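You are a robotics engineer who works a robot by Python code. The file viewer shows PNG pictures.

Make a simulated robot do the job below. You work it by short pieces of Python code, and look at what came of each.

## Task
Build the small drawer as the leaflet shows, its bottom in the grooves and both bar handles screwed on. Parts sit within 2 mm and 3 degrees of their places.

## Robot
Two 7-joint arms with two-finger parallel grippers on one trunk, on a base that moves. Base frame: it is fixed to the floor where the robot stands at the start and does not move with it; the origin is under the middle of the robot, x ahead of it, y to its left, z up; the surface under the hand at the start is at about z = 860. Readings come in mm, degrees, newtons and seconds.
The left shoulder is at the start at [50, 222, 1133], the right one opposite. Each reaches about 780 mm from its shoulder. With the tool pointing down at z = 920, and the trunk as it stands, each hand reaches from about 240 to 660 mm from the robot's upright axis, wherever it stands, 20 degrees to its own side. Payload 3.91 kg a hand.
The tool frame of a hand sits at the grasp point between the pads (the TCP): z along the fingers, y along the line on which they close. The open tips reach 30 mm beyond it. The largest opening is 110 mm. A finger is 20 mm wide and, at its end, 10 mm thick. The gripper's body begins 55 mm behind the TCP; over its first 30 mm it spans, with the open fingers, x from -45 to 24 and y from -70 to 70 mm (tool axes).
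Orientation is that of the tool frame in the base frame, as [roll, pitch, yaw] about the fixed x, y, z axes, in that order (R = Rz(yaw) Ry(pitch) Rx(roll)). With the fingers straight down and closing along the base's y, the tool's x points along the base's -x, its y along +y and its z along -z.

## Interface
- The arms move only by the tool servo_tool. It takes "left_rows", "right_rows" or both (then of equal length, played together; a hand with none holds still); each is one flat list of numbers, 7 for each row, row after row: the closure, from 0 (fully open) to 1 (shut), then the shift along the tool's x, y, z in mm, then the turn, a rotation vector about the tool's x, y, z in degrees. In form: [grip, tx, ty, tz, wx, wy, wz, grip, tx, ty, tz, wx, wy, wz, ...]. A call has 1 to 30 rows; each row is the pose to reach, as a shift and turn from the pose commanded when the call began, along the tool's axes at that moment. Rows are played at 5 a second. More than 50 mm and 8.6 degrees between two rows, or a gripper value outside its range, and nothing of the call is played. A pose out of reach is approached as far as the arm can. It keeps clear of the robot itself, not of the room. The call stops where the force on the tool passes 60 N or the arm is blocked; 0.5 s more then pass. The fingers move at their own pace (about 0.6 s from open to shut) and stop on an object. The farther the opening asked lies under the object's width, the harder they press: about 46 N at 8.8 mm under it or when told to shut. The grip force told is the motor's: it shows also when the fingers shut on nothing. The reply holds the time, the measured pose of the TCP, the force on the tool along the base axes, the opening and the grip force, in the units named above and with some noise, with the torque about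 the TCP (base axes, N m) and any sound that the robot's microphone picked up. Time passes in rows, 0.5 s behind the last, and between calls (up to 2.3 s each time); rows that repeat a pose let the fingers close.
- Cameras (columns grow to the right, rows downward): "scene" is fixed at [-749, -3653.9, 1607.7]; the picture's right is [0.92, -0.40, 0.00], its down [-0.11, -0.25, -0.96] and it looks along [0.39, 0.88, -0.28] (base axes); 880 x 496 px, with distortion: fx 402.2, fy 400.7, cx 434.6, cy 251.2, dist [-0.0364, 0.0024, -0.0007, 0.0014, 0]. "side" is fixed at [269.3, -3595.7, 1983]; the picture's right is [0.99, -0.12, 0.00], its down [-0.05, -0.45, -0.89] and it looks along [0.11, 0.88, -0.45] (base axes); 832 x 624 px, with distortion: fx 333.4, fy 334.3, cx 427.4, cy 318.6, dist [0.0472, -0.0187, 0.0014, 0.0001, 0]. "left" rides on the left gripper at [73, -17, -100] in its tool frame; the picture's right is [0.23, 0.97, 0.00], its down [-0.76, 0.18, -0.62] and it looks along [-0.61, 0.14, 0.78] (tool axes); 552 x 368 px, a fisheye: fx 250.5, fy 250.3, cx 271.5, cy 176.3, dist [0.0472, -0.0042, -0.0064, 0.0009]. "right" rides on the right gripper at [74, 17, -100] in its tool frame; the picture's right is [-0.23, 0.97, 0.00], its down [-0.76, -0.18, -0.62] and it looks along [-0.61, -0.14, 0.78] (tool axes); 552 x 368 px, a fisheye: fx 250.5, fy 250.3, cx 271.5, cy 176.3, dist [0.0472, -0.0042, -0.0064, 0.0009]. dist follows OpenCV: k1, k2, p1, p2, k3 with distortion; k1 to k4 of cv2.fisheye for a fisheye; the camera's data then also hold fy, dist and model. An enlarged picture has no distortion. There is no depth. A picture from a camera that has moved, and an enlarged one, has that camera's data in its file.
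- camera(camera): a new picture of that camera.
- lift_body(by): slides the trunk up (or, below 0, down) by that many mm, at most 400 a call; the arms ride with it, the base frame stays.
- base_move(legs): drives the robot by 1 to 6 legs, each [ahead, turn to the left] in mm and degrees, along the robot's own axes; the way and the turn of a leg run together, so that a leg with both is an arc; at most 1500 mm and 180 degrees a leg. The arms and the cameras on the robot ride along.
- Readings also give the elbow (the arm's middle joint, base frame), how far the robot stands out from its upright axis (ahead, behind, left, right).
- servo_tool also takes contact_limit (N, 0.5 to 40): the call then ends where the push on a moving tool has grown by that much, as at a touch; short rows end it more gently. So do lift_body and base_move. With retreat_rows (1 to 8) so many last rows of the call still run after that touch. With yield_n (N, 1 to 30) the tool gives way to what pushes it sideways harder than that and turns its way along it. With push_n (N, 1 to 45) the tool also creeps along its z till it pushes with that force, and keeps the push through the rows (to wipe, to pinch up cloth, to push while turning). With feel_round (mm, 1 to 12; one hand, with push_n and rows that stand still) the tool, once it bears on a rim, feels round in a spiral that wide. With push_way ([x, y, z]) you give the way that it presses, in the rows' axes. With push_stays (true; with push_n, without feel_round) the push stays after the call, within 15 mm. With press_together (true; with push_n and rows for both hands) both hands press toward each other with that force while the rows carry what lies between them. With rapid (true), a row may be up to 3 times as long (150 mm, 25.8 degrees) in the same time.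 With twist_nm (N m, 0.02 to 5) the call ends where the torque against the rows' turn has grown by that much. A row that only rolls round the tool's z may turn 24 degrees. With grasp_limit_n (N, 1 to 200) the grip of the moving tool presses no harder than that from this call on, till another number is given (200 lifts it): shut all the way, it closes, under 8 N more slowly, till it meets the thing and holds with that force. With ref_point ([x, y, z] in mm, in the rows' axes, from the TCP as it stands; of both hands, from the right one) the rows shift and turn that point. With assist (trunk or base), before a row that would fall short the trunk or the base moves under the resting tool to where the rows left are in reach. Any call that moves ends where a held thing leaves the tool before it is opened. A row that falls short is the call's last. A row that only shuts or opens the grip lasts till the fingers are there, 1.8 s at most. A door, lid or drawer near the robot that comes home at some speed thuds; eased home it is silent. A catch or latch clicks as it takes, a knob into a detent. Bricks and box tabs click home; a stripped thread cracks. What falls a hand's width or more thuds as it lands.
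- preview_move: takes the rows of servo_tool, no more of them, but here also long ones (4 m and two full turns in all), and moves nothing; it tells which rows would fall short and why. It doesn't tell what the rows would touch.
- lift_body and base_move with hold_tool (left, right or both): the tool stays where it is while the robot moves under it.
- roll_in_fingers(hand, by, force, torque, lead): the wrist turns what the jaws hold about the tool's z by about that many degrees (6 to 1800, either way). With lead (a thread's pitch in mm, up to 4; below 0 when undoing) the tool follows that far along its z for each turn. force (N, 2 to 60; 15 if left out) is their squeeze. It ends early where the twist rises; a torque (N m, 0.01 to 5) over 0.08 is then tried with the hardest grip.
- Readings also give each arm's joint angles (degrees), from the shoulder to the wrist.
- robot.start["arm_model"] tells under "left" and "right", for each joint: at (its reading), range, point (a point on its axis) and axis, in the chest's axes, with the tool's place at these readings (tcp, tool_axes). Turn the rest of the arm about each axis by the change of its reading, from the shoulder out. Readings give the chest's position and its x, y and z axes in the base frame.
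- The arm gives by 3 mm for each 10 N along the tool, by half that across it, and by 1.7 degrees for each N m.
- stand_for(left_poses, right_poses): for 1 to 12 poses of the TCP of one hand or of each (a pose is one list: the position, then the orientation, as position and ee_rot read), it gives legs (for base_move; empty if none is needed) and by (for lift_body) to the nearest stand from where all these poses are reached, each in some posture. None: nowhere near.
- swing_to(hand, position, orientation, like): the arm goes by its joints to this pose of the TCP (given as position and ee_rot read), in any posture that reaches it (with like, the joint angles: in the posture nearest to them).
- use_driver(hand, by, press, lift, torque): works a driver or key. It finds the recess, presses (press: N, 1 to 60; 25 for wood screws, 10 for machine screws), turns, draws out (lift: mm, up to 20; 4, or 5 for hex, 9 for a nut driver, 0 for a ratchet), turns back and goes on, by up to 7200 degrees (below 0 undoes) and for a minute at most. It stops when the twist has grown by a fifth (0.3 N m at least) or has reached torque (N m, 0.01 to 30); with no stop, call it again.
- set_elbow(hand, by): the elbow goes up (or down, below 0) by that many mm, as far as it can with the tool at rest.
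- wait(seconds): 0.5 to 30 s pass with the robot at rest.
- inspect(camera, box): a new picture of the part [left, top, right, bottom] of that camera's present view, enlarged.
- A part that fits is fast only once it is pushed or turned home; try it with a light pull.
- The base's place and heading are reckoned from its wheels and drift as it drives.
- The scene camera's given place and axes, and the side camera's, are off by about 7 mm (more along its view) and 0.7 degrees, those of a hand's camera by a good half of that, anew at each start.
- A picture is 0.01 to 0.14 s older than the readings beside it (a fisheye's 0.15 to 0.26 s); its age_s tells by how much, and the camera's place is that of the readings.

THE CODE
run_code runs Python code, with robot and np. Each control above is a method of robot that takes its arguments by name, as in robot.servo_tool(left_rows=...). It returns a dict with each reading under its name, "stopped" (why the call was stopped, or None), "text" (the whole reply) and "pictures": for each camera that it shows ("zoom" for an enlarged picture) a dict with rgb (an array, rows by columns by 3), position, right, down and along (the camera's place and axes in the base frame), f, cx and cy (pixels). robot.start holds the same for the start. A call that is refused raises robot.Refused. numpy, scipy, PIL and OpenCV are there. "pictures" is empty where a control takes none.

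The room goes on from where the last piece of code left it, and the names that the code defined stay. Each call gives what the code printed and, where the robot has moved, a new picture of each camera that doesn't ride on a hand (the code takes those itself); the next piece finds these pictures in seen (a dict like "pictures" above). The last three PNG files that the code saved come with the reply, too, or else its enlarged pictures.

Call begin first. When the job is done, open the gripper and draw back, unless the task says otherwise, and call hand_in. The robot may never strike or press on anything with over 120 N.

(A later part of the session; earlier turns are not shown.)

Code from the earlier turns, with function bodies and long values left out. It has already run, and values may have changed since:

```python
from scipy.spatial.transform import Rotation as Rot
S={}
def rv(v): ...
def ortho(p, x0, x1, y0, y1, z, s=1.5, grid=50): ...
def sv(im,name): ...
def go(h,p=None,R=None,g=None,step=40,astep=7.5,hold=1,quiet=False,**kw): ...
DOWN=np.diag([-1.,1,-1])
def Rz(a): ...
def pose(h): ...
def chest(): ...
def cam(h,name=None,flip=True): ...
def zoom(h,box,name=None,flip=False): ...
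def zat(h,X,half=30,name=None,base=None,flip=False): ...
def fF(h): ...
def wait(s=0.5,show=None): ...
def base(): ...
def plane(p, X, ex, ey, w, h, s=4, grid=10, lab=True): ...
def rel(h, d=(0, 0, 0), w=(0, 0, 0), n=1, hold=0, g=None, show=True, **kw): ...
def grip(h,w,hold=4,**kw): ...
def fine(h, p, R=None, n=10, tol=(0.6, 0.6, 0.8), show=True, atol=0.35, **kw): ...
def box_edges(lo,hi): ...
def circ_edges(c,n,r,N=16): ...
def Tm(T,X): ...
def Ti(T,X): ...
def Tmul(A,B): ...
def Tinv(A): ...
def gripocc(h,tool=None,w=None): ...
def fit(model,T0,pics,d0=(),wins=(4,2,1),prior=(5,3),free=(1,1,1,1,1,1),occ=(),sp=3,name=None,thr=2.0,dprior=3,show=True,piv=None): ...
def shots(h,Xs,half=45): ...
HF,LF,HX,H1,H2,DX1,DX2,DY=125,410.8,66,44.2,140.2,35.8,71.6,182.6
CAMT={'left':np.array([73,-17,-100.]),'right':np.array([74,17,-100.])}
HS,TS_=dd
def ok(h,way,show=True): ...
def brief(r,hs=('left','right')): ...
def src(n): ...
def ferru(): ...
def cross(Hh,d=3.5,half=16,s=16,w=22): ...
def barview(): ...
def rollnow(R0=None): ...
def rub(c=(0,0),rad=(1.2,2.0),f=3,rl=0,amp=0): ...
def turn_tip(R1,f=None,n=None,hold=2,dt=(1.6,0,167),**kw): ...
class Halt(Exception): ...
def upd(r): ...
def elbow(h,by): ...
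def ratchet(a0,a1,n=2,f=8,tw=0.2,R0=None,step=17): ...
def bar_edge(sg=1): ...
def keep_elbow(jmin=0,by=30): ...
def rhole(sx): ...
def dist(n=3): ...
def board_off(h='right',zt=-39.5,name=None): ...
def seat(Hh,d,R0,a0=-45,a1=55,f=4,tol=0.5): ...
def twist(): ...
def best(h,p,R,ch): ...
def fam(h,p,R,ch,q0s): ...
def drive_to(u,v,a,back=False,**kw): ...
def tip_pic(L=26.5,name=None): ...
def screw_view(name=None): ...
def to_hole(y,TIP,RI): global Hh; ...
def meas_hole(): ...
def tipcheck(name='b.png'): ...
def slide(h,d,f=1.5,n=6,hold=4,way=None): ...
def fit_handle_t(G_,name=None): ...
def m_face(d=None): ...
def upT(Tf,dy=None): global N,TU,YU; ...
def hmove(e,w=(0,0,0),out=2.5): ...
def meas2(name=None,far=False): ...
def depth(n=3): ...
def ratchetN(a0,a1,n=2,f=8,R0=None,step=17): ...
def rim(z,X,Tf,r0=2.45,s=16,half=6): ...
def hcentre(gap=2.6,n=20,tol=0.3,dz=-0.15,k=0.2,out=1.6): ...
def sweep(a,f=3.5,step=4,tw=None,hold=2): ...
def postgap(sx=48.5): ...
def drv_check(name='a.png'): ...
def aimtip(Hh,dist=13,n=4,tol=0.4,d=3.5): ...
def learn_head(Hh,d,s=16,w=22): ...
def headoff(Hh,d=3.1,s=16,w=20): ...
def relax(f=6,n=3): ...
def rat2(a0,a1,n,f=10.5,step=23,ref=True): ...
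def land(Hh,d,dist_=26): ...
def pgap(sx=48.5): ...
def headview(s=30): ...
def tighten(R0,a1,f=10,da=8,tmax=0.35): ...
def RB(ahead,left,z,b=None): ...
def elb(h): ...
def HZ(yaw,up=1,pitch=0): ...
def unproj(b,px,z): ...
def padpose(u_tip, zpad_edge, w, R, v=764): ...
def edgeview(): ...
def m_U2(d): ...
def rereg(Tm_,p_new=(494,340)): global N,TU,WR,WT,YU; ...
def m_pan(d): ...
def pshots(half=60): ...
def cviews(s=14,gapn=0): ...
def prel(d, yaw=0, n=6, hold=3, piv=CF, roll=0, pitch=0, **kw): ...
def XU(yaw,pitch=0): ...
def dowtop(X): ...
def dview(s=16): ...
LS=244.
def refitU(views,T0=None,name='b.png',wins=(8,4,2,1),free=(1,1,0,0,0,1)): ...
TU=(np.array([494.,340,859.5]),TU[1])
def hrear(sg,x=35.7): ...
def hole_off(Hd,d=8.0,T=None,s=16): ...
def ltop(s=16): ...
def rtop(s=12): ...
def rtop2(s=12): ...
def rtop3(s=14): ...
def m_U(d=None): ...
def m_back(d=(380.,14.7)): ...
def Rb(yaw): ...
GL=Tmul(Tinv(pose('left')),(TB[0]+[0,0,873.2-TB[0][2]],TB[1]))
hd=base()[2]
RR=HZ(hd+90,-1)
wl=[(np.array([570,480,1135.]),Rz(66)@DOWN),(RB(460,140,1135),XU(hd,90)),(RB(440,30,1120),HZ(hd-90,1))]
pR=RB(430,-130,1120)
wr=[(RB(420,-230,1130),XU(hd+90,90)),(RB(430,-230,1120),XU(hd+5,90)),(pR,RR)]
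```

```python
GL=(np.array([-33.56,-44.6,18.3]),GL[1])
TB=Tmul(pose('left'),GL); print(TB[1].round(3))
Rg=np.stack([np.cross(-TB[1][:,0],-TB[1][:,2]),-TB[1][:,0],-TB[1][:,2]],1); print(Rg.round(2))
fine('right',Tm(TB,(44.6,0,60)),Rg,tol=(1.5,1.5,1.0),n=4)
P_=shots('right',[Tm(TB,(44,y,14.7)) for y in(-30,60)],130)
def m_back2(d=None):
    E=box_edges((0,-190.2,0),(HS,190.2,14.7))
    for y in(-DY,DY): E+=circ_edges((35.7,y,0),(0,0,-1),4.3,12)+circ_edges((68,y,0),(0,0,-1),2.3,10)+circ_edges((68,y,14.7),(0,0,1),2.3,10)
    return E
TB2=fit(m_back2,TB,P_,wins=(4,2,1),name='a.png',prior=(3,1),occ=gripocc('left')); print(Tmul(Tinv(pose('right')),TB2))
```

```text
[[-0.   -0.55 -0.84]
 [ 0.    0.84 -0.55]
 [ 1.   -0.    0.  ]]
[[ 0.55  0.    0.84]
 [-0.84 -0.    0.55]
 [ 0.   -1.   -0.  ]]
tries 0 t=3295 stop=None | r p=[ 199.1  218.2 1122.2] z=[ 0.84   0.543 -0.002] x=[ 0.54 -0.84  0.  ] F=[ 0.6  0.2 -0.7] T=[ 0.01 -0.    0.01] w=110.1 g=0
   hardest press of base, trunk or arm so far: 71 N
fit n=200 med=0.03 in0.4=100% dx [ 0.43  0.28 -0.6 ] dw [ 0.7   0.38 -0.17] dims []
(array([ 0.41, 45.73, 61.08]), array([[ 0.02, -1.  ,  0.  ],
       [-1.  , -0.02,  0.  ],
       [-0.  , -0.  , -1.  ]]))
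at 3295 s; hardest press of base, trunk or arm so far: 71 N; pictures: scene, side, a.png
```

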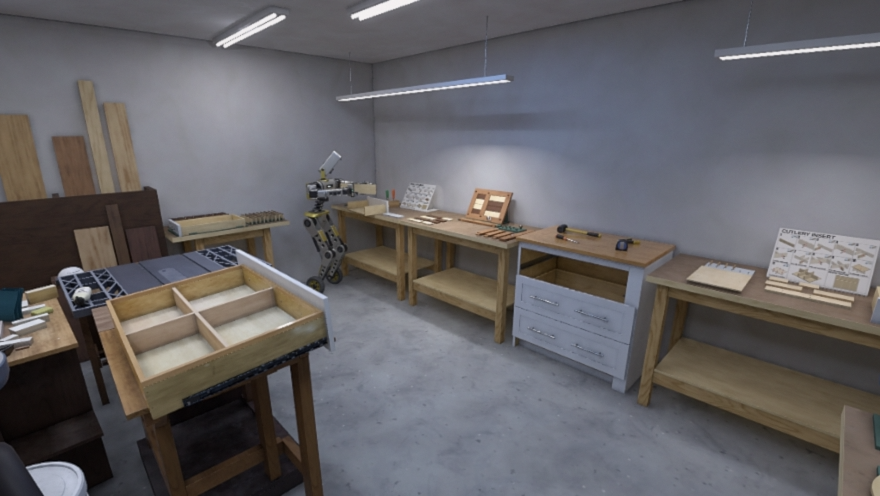

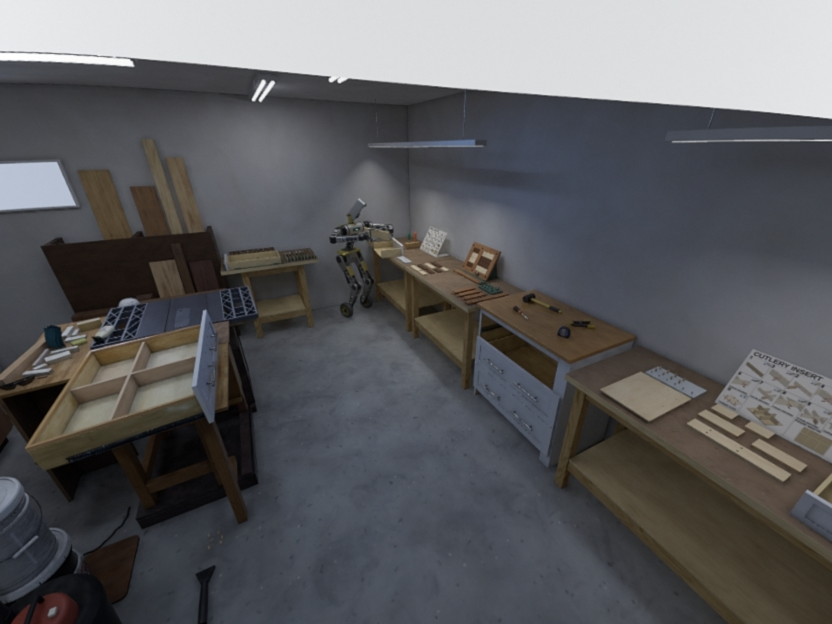

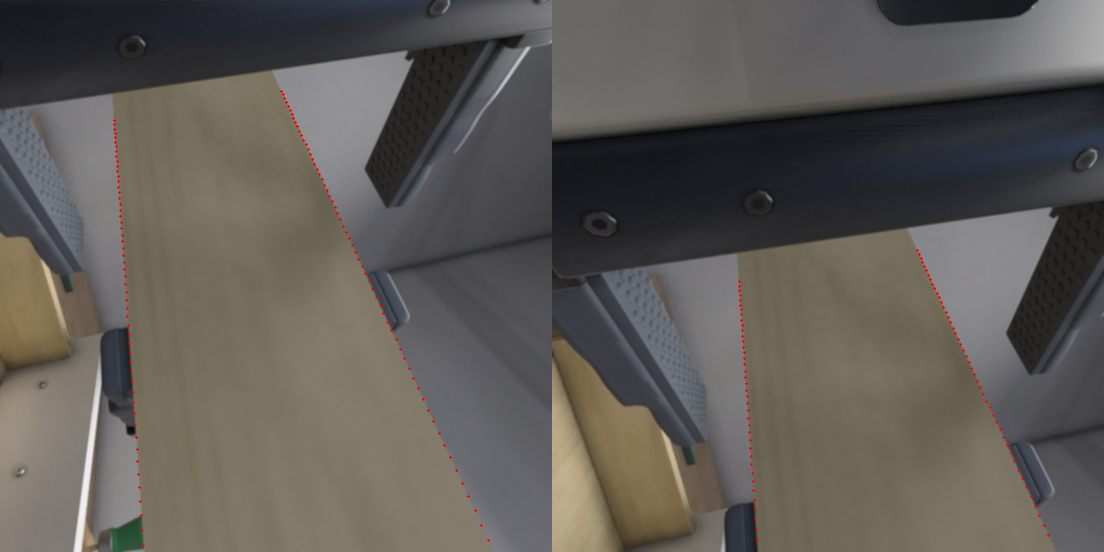

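```python
Rg=np.stack([np.cross(-TB2[1][:,0],-TB2[1][:,2]),-TB2[1][:,0],-TB2[1][:,2]],1)
go('right',Tm(TB2,(44.6,0,20)),Rg,step=12,hold=0,quiet=True,contact_limit=5); fine('right',Tm(TB2,(44.6,0,4)),Rg,tol=(1.5,1.5,0.8),n=4)
grip('right',0,hold=5); GR=Tmul(Tinv(pose('right')),Tmul(pose('left'),GL)); print(GR[0],fF('left'))
grip('left',110,hold=5,show=False); d=-pose('left')[1][:,2]; rel('left',d*70,n=5,hold=2); brief(wait(0.5) or S,('right',))
cam('left','a.png',flip=False); zoom('side',[320,190,420,270],'b.png')
```

```text
tries 0 t=3298 stop=None | r p=[ 246.6  248.  1121. ] z=[0.841 0.542 0.   ] x=[ 0.54 -0.84 -0.01] F=[1.  0.8 0.4] T=[-0.   -0.01 -0.01] w=110.1 g=0
   hardest press of base, trunk or arm so far: 71 N
t=3300 stop=None | r p=[ 246.4  248.3 1121.5] z=[0.835 0.55  0.003] x=[ 0.55 -0.83 -0.01] F=[-1.4  0.3  2.6] T=[-0.01 -0.02  0.  ] w=89.6 g=46
   hardest press of base, trunk or arm so far: 71 N
[ 2.06 45.53  5.07] [ 1.13 -0.46 -5.  ]
t=3303 stop=None | l p=[ 344.1  270.7 1120.1] z=[-0.842 -0.539  0.   ] x=[ 0.54 -0.84  0.  ] F=[-0.4 -0.2 -0.5] T=[ 0.01 -0.    0.  ] w=109.9 g=0
   hardest press of base, trunk or arm so far: 71 N
t=3303 stop=None | r p=[ 247.6  247.9 1120.4] z=[0.835 0.55  0.003] x=[ 0.55 -0.83 -0.02] F=[-0.4 -0.6 -0.5] T=[ 0.02 -0.02  0.01] w=89.6 g=47
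   hardest press of base, trunk or arm so far: 71 N
at 3303 s; hardest press of base, trunk or arm so far: 71 N; pictures: scene, side, a.png, b.png
```

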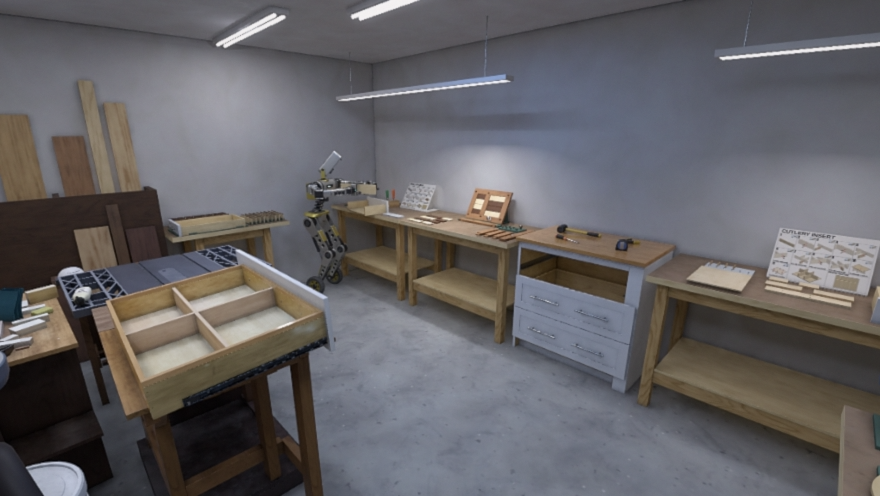

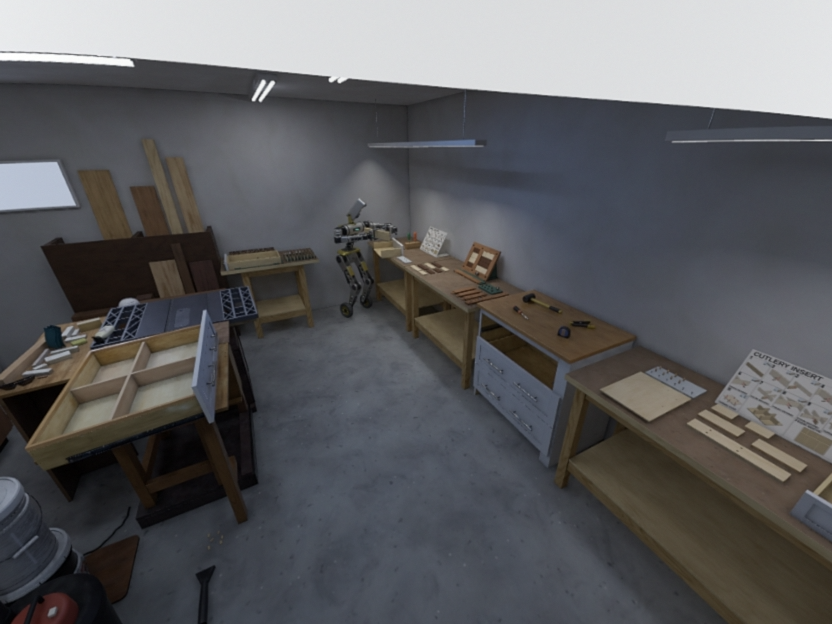

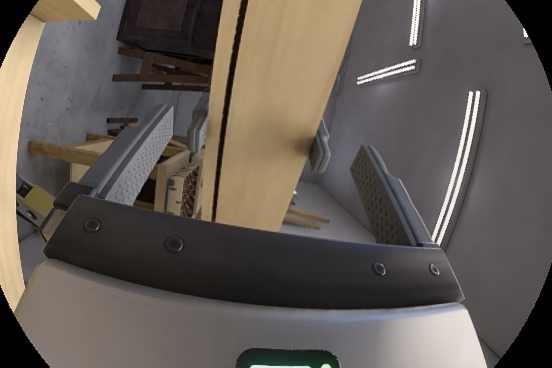

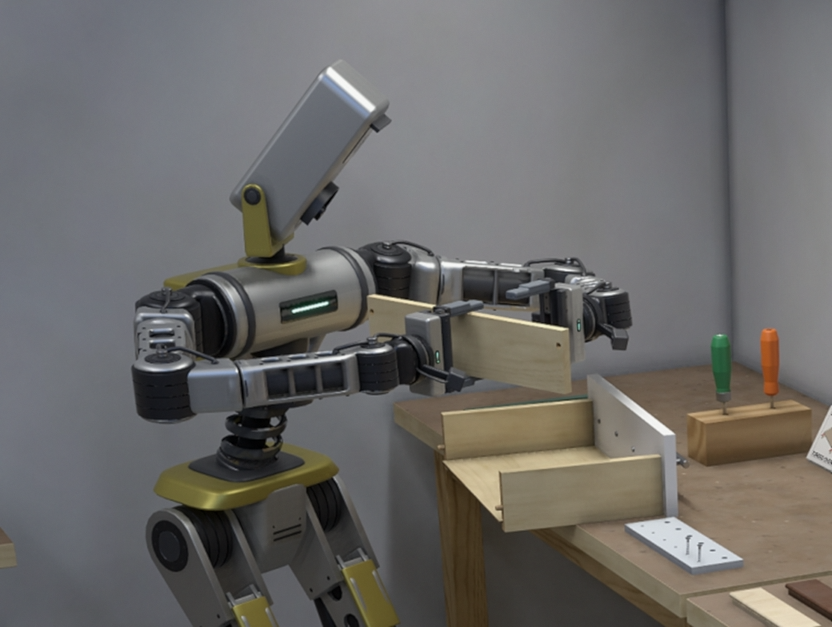

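```python
GR=(np.array([2.06,44.7,5.07]),np.array([[0,-1,0],[-1,0,0],[0,0,-1.]]))
TB=Tmul(pose('right'),GR); R=pose('left')[1]
cp=Tm(TB,(45,-235,-190)); p=cp-R@CAMT['left']; print(p,ok('left',[(p,R)]))
go('left',p,R,hold=3)
X=Tm(TB,(35.7,-DY,0)); z=zat('left',X,24); print(Ti(TB,z['position'])); a=plane(z,Tm(TB,(35.7,-DY+3,0)),TB[1][:,1],-TB[1][:,0],24,24,20,2)
X=Tm(TB,(13.6,-DY+8,0)); z=zat('left',X,24); b_=plane(z,X,TB[1][:,1],-TB[1][:,0],24,24,20,2); sv(np.hstack([a,b_]),'a.png')
P_=shots('left',[Tm(TB,(44,y,0)) for y in(-170,-80,0)],80)
cp=Tm(TB,(45,70,-230)); p=cp-R@CAMT['left']; print(p)
if ok('left',[(p,R)]): go('left',p,R,hold=3); P_+=shots('left',[Tm(TB,(44,y,0)) for y in(170,100)],80)
TB2=fit(m_back2,TB,P_,wins=(4,2,1),name='b.png',prior=(3,1),occ=gripocc('right')); GR2=Tmul(Tinv(pose('right')),TB2); print(GR2[0],np.degrees(Rot.from_matrix(GR2[1]@GR[1].T).as_rotvec()))
```

```text
every row is in reach
[ 417.41  165.   1134.66] True
t=3305 stop=None | l p=[ 415.9  161.8 1134.3] z=[-0.843 -0.537  0.   ] x=[ 0.54 -0.84  0.  ] F=[0.5 0.2 0.5] T=[-0.01 -0.02 -0.01] w=109.9 g=0
   hardest press of base, trunk or arm so far: 71 N
[  47.58 -233.03 -185.91]
[ 282.93  441.61 1139.59]
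every row is in reach
t=3307 stop=None | l p=[ 282.2  443.8 1141.1] z=[-0.842 -0.54   0.   ] x=[ 0.54 -0.84  0.  ] F=[0.3 0.  0.1] T=[-0.02 -0.03  0.  ] w=109.9 g=0
   hardest press of base, trunk or arm so far: 71 N
fit n=482 med=0.27 in0.4=66% dx [ 2.57  0.75 -0.89] dw [-0.81  1.08  0.43] dims []
[ 3.01 45.68  7.62] [-1.35 -0.41 -0.08]
at 3307 s; hardest press of base, trunk or arm so far: 71 N; pictures: scene, side, a.png, b.png
```

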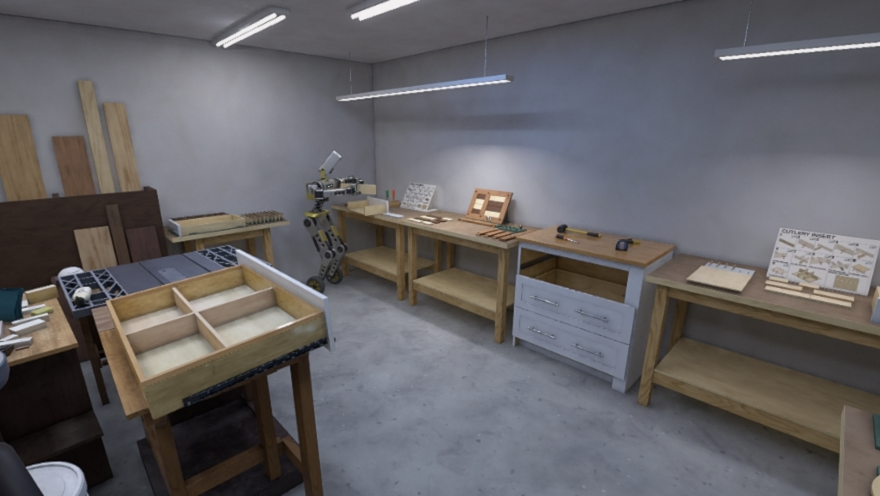

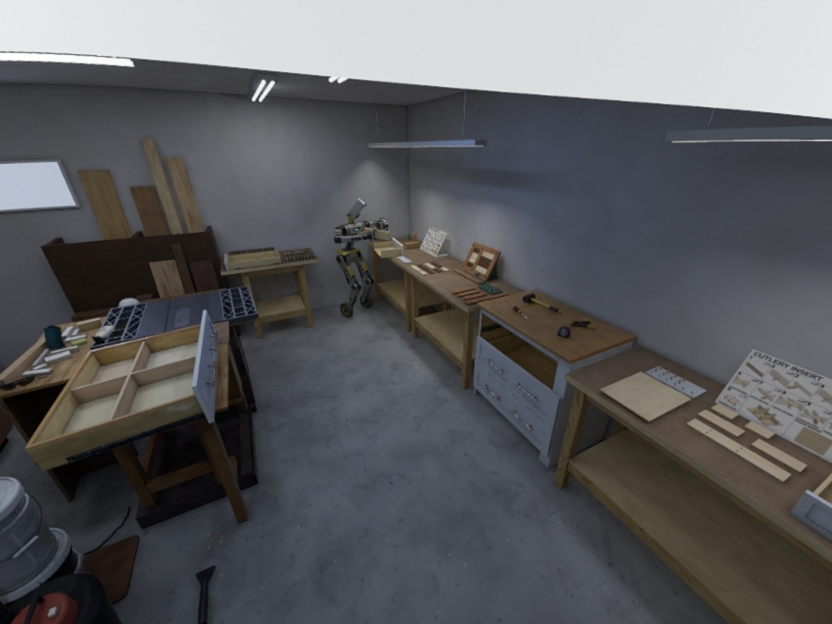

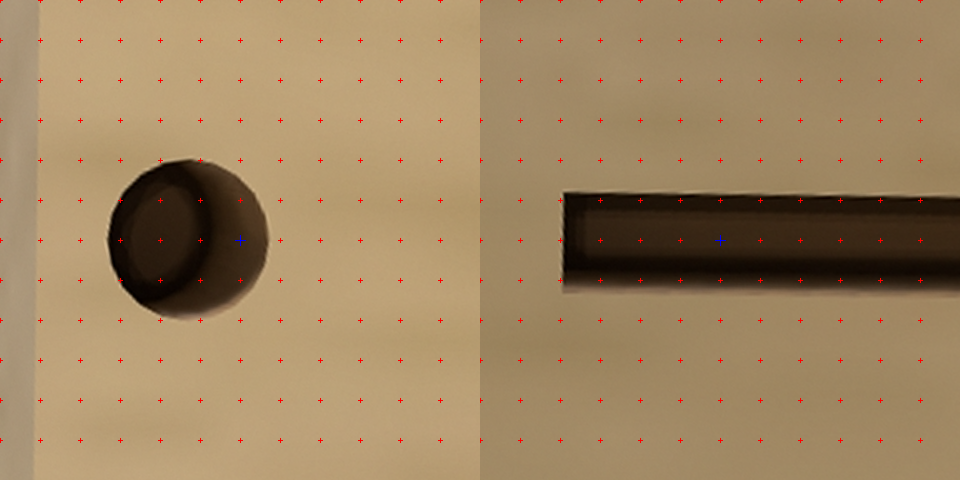

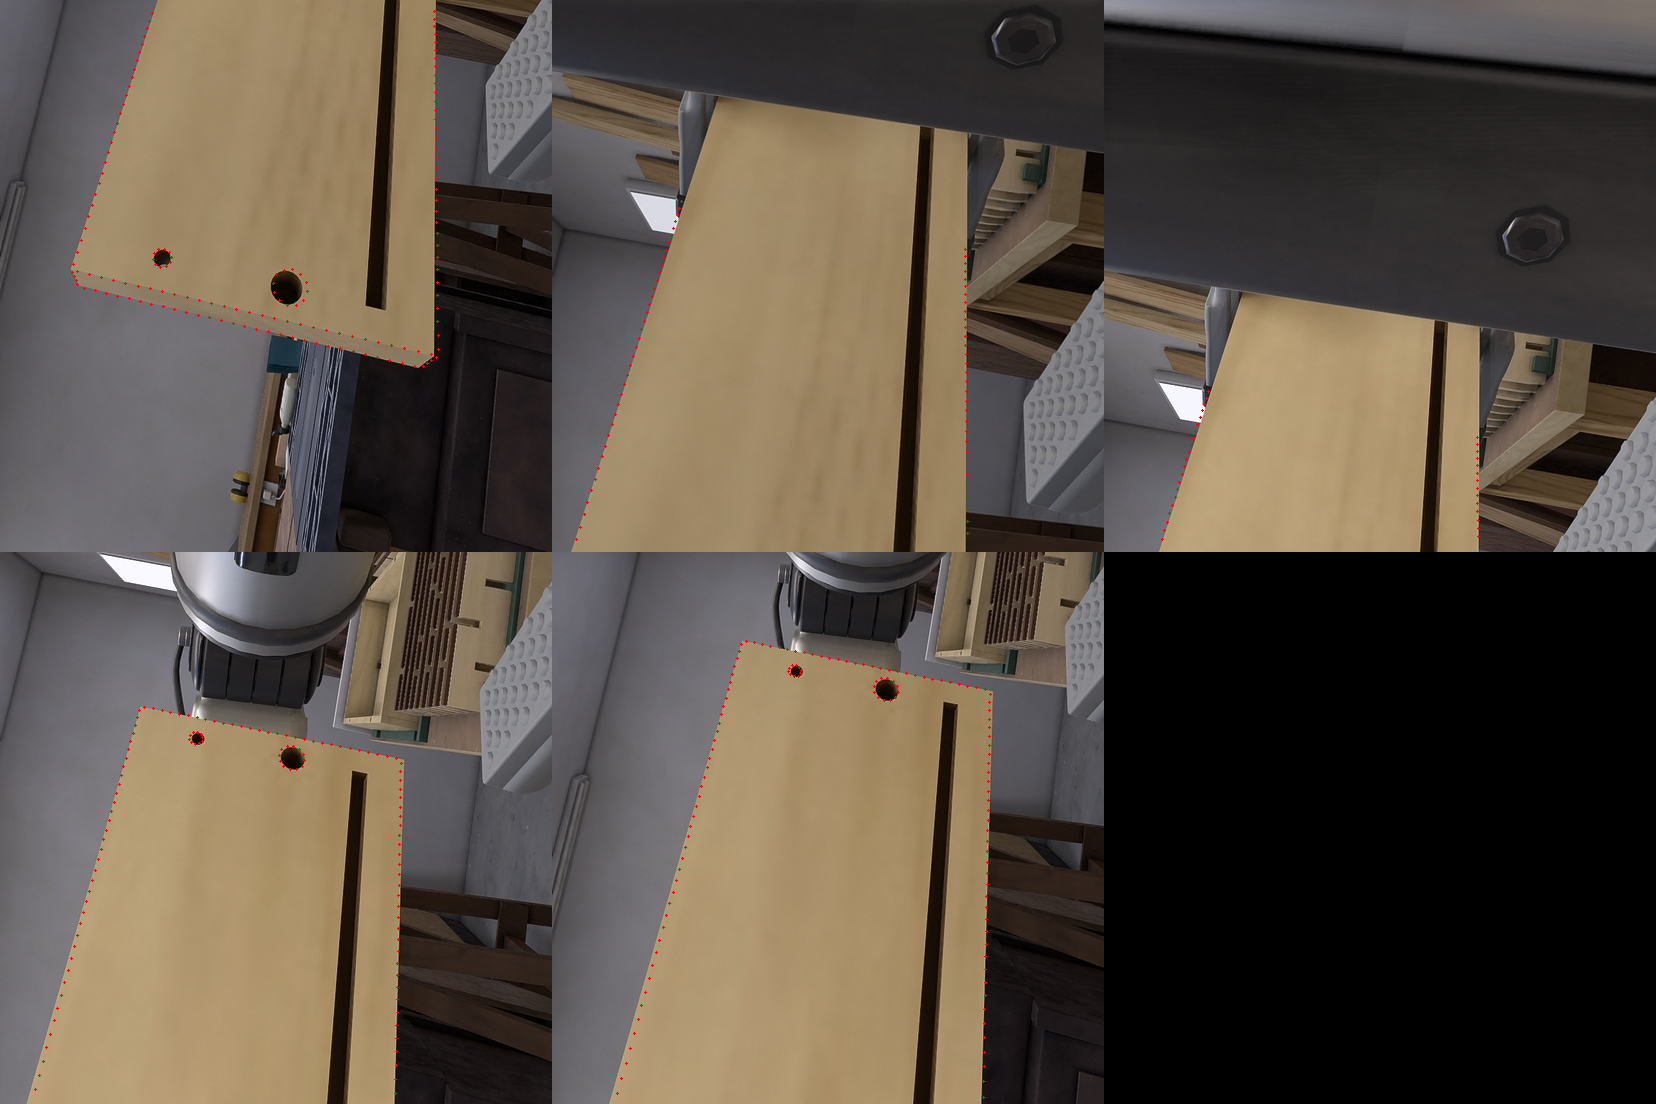

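```python
GR=(np.array([2.6,44.9,6.5]),rv(np.array([-0.7,-0.3,0]))@GR[1])
w=[(np.array([430,420,1150.]),XU(-100,70)@Rz(-55))]
pv=np.array([430,360,1130.]); Rv1=XU(0,100)
print(pose('left')[1].round(2),ok('left',[(pv,Rv1)]))
if ok('left',[(np.array([400,470,1150.]),pose('left')[1]),(pv,Rv1)]):
    go('left',(400,470,1150),hold=0,quiet=True,g=1.0); go('left',pv,Rv1,hold=2); print(S['left_joint angles'])
pr=np.array([190,330,1060.]); RR=HZ(2,-1)
if ok('right',[(pr,RR),(np.array([190,330,905.]),RR)]): go('right',pr,RR,step=20,astep=4,hold=2); print(S['right_joint angles'])
b=cam('left','a.png',flip=False); sv(ortho(b,150,600,80,600,949,1.6,50),'b.png')
```

```text
every row is in reach
[[ 0.54  0.   -0.84]
 [-0.84  0.   -0.54]
 [ 0.    1.    0.  ]] True
every row is in reach
t=3312 stop=None | l p=[ 427.2  361.3 1129.6] z=[-0.172  0.008 -0.985] x=[ 0.99  0.   -0.17] F=[-0.6  0.6  0.4] T=[-0.01 -0.01  0.  ] w=0.0 g=35
   hardest press of base, trunk or arm so far: 71 N
[104.0, 46.9, -75.1, 91.1, -68.5, 112.2, 109.1]
right hand would fall short: row 1 (row 1: joint 4 at its end (1 is at the shoulder); short by 15.0 mm and 4.0 degrees; another posture of the arm reaches the last pose;
at 3312 s; hardest press of base, trunk or arm so far: 71 N; pictures: scene, side, a.png, b.png
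```

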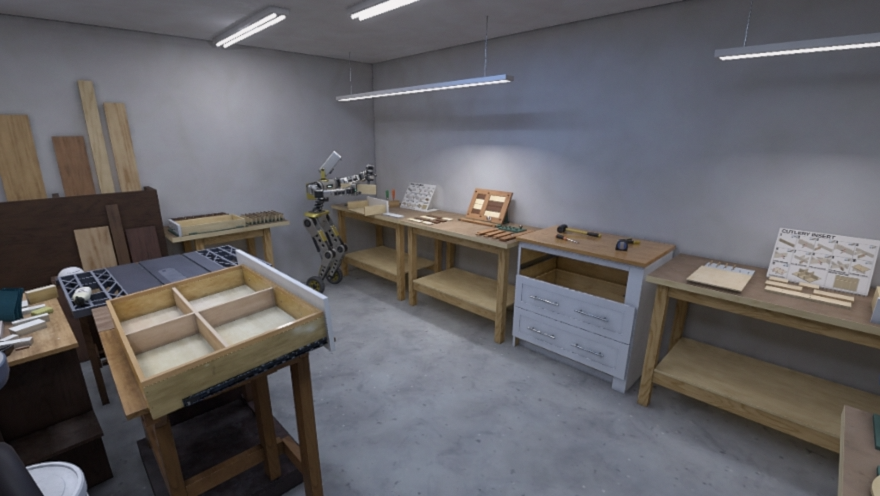

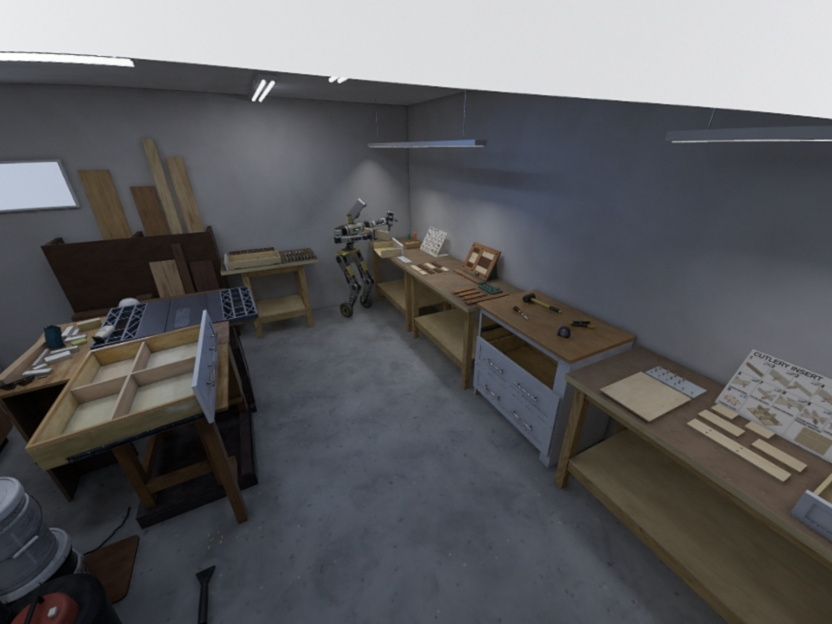

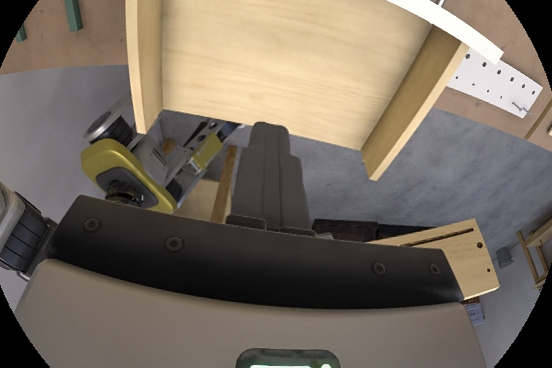

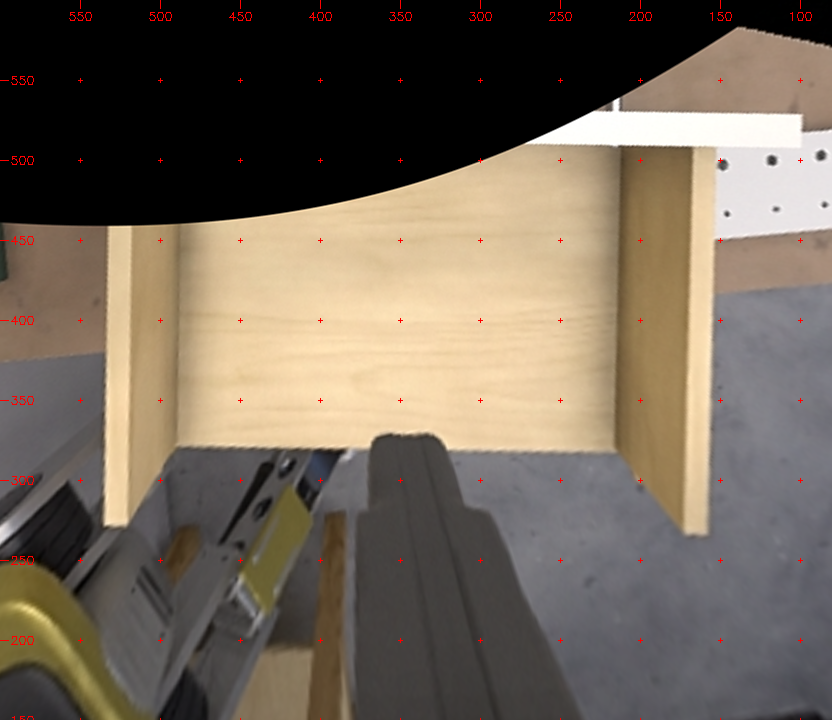

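```python
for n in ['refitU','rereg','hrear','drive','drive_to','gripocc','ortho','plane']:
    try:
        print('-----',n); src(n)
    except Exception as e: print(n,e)
import inspect as _i
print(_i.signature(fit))
print(GR)
for h in('left','right'): print(h,pose(h), S[h+'_joint_angles'] if h+'_joint_angles' in S else [k for k in S if k.startswith(h)])
print(base(),chest())
```

```text
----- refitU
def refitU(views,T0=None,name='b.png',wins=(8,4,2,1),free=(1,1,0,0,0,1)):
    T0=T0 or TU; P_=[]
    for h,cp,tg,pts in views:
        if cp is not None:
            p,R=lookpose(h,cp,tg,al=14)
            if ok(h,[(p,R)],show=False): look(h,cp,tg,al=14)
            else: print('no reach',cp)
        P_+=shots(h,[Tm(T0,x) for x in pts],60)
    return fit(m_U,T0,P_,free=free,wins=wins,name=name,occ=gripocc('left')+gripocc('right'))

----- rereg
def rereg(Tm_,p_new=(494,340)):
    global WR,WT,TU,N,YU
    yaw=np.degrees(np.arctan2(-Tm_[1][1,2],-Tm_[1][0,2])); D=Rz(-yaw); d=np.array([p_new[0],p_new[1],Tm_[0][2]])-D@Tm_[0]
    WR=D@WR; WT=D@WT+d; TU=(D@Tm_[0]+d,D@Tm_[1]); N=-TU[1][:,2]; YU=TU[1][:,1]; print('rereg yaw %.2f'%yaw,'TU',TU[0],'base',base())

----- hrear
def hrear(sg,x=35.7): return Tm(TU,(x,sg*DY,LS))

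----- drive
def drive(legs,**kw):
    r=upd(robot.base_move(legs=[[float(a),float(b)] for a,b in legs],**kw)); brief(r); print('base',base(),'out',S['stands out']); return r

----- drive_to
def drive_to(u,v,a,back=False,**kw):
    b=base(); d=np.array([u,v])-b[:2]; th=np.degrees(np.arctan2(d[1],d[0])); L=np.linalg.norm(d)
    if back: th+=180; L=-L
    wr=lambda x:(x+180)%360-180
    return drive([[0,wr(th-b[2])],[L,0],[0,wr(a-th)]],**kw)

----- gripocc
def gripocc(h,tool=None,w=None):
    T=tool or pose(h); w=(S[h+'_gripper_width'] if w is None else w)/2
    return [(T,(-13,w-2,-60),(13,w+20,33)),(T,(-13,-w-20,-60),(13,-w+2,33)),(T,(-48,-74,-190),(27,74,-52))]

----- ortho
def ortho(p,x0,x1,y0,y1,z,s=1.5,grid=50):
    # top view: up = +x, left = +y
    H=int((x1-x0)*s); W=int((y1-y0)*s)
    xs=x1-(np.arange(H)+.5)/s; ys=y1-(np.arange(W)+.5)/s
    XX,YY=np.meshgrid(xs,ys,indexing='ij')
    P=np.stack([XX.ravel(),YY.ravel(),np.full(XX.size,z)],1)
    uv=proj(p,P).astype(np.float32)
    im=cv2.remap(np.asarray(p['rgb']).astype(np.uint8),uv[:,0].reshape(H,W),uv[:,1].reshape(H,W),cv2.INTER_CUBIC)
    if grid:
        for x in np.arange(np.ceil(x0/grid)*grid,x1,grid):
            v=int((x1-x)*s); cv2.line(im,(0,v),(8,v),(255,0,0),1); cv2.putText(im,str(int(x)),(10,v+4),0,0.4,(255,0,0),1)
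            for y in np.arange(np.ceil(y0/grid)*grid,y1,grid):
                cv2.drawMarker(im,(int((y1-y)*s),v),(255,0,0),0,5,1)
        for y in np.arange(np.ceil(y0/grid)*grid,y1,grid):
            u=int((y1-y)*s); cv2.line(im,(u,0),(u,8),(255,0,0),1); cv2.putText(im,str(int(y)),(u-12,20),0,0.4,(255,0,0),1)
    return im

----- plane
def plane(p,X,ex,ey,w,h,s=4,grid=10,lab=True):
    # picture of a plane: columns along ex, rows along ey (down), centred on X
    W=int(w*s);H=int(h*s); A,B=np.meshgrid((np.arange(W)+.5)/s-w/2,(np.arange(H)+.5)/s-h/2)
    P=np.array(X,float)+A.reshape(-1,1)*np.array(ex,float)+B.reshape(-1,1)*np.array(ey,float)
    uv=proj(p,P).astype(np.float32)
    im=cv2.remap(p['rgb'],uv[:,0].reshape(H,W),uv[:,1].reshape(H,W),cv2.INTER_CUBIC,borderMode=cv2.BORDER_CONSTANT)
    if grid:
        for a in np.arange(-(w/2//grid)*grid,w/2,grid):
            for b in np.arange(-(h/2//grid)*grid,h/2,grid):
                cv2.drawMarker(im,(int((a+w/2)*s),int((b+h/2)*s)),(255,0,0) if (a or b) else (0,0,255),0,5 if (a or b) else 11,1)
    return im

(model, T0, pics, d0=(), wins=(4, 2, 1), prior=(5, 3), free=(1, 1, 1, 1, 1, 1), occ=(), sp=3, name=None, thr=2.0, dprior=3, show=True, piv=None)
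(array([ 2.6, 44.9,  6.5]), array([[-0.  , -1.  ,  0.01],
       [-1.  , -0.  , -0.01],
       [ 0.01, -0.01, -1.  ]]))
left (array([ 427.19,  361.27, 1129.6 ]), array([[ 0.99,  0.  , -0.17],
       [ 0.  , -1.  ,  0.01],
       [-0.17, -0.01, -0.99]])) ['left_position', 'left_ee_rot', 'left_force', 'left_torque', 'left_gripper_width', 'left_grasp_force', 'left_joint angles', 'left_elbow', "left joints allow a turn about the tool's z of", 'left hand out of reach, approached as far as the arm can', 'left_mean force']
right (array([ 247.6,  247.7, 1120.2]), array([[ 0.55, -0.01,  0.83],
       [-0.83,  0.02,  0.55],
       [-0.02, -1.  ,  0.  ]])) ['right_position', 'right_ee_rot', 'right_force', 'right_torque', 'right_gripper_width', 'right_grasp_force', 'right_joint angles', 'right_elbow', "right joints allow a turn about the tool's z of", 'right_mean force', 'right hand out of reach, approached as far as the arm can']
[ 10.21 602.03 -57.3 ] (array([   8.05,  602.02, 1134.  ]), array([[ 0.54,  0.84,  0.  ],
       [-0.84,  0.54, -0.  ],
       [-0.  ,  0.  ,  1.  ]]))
at 3312 s; hardest press of base, trunk or arm so far: 71 N; pictures: none, as the robot has not moved
```

```python
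print(TU)
Tg=(np.array([512,342,TU[0][2]]),Rz(-0.9)@TU[1])
p=cam('left','a.png')
P_=shots('left',[Tm(Tg,x) for x in [(HS,DY,LS-20),(HS,-DY,LS-20),(HS,DY,100),(HS,-DY,100),(HF,100,0),(HF,-100,0)]],60)
T1=fit(m_U,Tg,P_,free=(1,1,0,0,0,1),wins=(8,4,2,1),name='b.png',occ=gripocc('left')+gripocc('right'))
print(T1)
```

```text
(array([494. , 340. , 859.5]), array([[ 0.,  0., -1.],
       [ 0.,  1., -0.],
       [ 1.,  0.,  0.]]))
fit n=906 med=0.16 in0.4=74% dx [-0.44 -0.66  0.  ] dw [0.   0.   0.04] dims []
(array([511.56, 341.34, 859.5 ]), array([[ 0.  ,  0.01, -1.  ],
       [-0.  ,  1.  ,  0.01],
       [ 1.  ,  0.  ,  0.  ]]))
at 3312 s; hardest press of base, trunk or arm so far: 71 N; pictures: a.png, b.png
```

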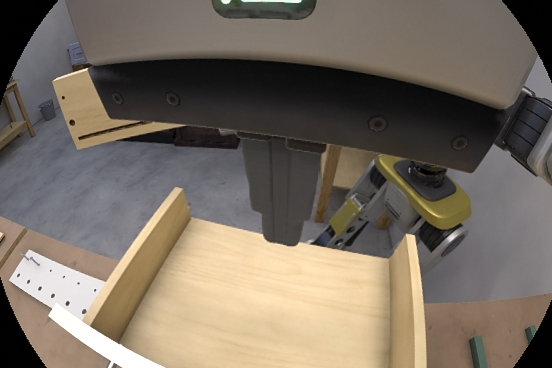

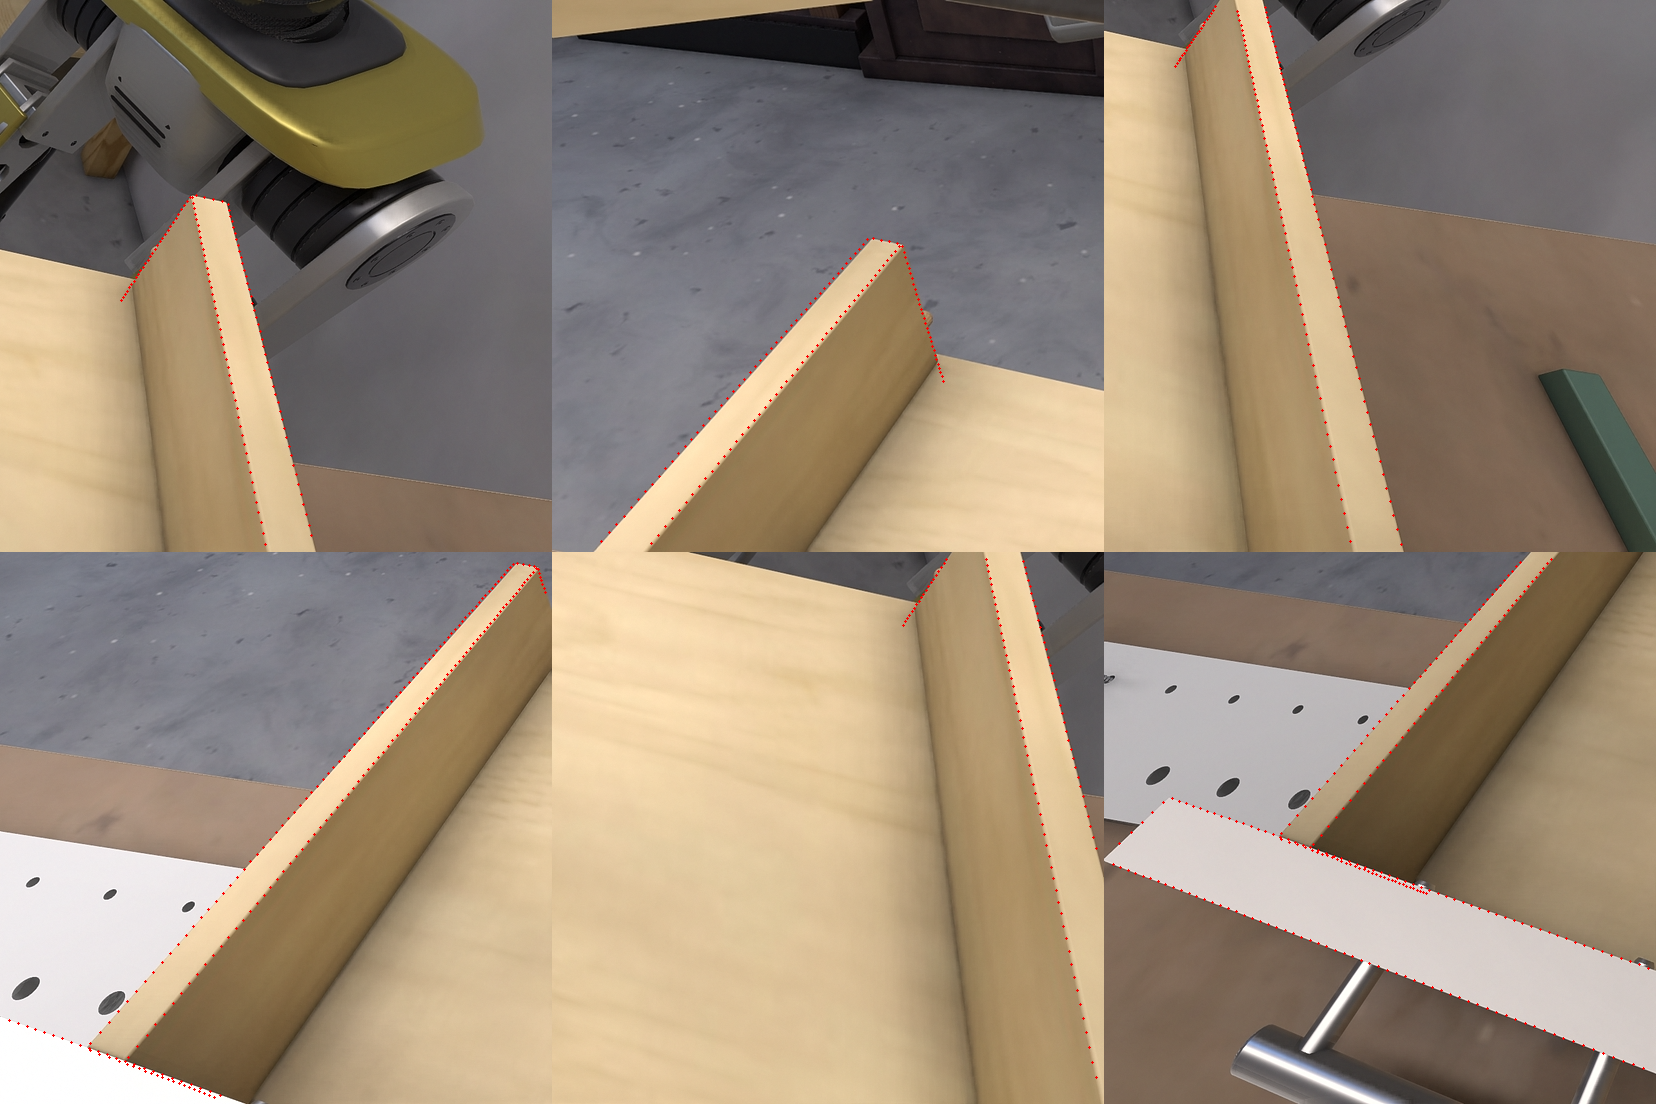

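```python
rereg(T1)
def TB(): return Tmul(pose('right'),GR)
def hand_for(Tb): return Tmul(Tb,Tinv(GR))
Tfin=(Tm(TU,(0,0,LS)),TU[1])
hf=hand_for(Tfin); print(hf)
print(pose('right'),pose('left')[0],S['right_joint angles'],elb('right'),elb('left'))
b=TB(); print([Tm(b,(0,y,7)).round() for y in(-190,190)])
pf,Rf=hf
for way in ([((230,260,1050),HZ(20,-1)),((215,300,1020),HZ(8,-1)),((205,320,1000),HZ(0,-1)),((205,320,950),Rf),((205,pf[1],pf[2]),Rf),(pf,Rf)],
            [((205,260,1080),HZ(10,-1)),((195,280,1020),HZ(0,-1)),((195,280,pf[2]),Rf),((205,pf[1],pf[2]),Rf),(pf,Rf)]):
    ok('right',way)
```

```text
rereg yaw -0.86 TU [494.  340.  859.5] base [-11.19 593.17 -56.44]
(array([242.97, 342.64, 904.32]), array([[-0.01,  0.01,  1.  ],
       [-1.  , -0.  , -0.01],
       [-0.  , -1.  ,  0.01]]))
(array([ 231.47,  242.42, 1120.2 ]), array([[ 0.56, -0.01,  0.83],
       [-0.83,  0.01,  0.56],
       [-0.02, -1.  ,  0.  ]])) [ 409.34  358.67 1129.6 ] [85.1, 46.5, -86.8, 107.1, -4.1, 29.9, 2.0] [-217.  135. 1118.] [ 483.  616. 1193.]
[array([ 340.,   84., 1072.]), array([ 125.,  397., 1078.])]
every row is in reach
every row is in reach
at 3312 s; hardest press of base, trunk or arm so far: 71 N; pictures: scene, side
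```

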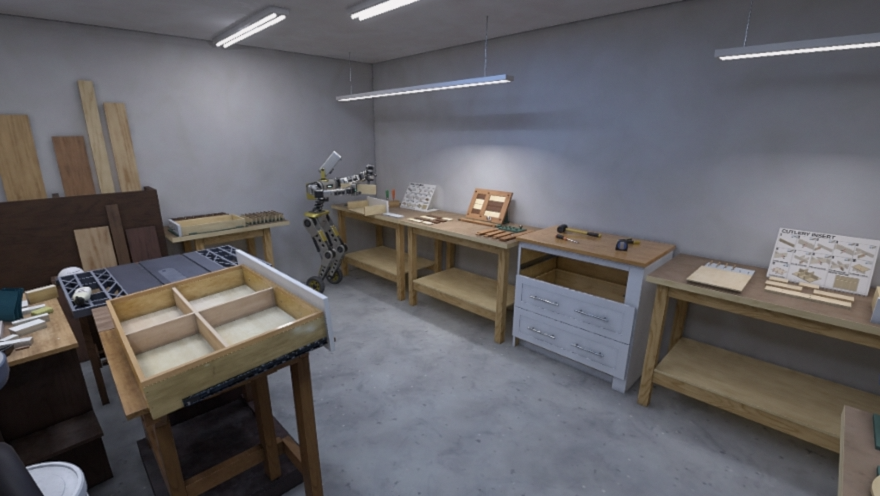

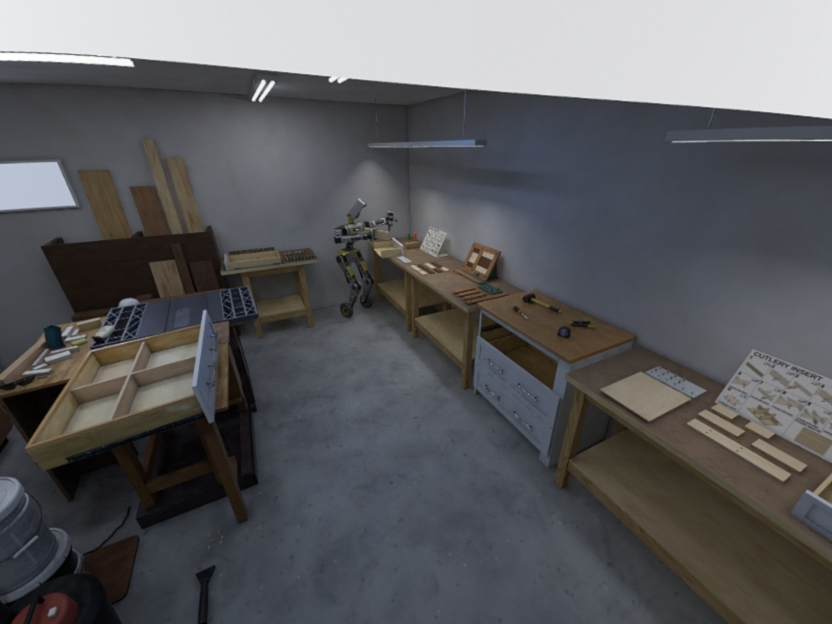

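```python
way=[((225,255,1060),HZ(20,-1)),((205,290,1020),HZ(6,-1)),((198,315,990),Rf),((198,330,pf[2]+4),Rf),((200,pf[1],pf[2]),Rf)]
if ok('right',way):
    for p,R in way:
        r=go('right',p,R,step=25,astep=5,hold=1)
        if r['stopped']: break
print(S['right_joint angles'],elb('right'))
cam('left','a.png'); cam('right','b.png'); zoom('side',[320,190,420,270],'c.png');
```

```text
every row is in reach
t=3313 stop=None | r p=[ 224.3  255.2 1060.5] z=[0.942 0.336 0.   ] x=[ 0.34 -0.94 -0.  ] F=[-0.2 -0.3 -0.1] T=[0. 0. 0.] w=89.6 g=46
   hardest press of base, trunk or arm so far: 71 N
t=3314 stop=None | r p=[ 206.8  291.1 1019. ] z=[0.994 0.107 0.002] x=[ 0.11 -0.99  0.  ] F=[ 0.2 -0.4  0.5] T=[-0.01  0.01  0.01] w=89.6 g=45
   hardest press of base, trunk or arm so far: 71 N
t=3316 stop=None | r p=[197.5 315.  991. ] z=[ 1.    -0.006  0.003] x=[-0.01 -1.    0.  ] F=[0.  0.5 0.1] T=[-0.01  0.   -0.02] w=89.6 g=46
   hardest press of base, trunk or arm so far: 71 N
t=3317 stop=None | r p=[197.6 328.3 907.5] z=[ 1.    -0.006  0.017] x=[-0.01 -1.   -0.  ] F=[-0.3 -0.  -0.2] T=[-0.01  0.   -0.01] w=89.6 g=46
   hardest press of base, trunk or arm so far: 71 N
t=3318 stop=None | r p=[200.2 344.5 906.1] z=[ 1.    -0.006  0.017] x=[-0.01 -1.   -0.  ] F=[-0.8 -0.5 -0.7] T=[0.04 0.   0.  ] w=89.6 g=46
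   hardest press of base, trunk or arm so far: 71 N
[16.7, 38.5, -69.1, 125.7, -52.5, -18.0, -9.4] [-269.  270.  901.]
at 3318 s; hardest press of base, trunk or arm so far: 71 N; pictures: scene, side, a.png, b.png, c.png
```

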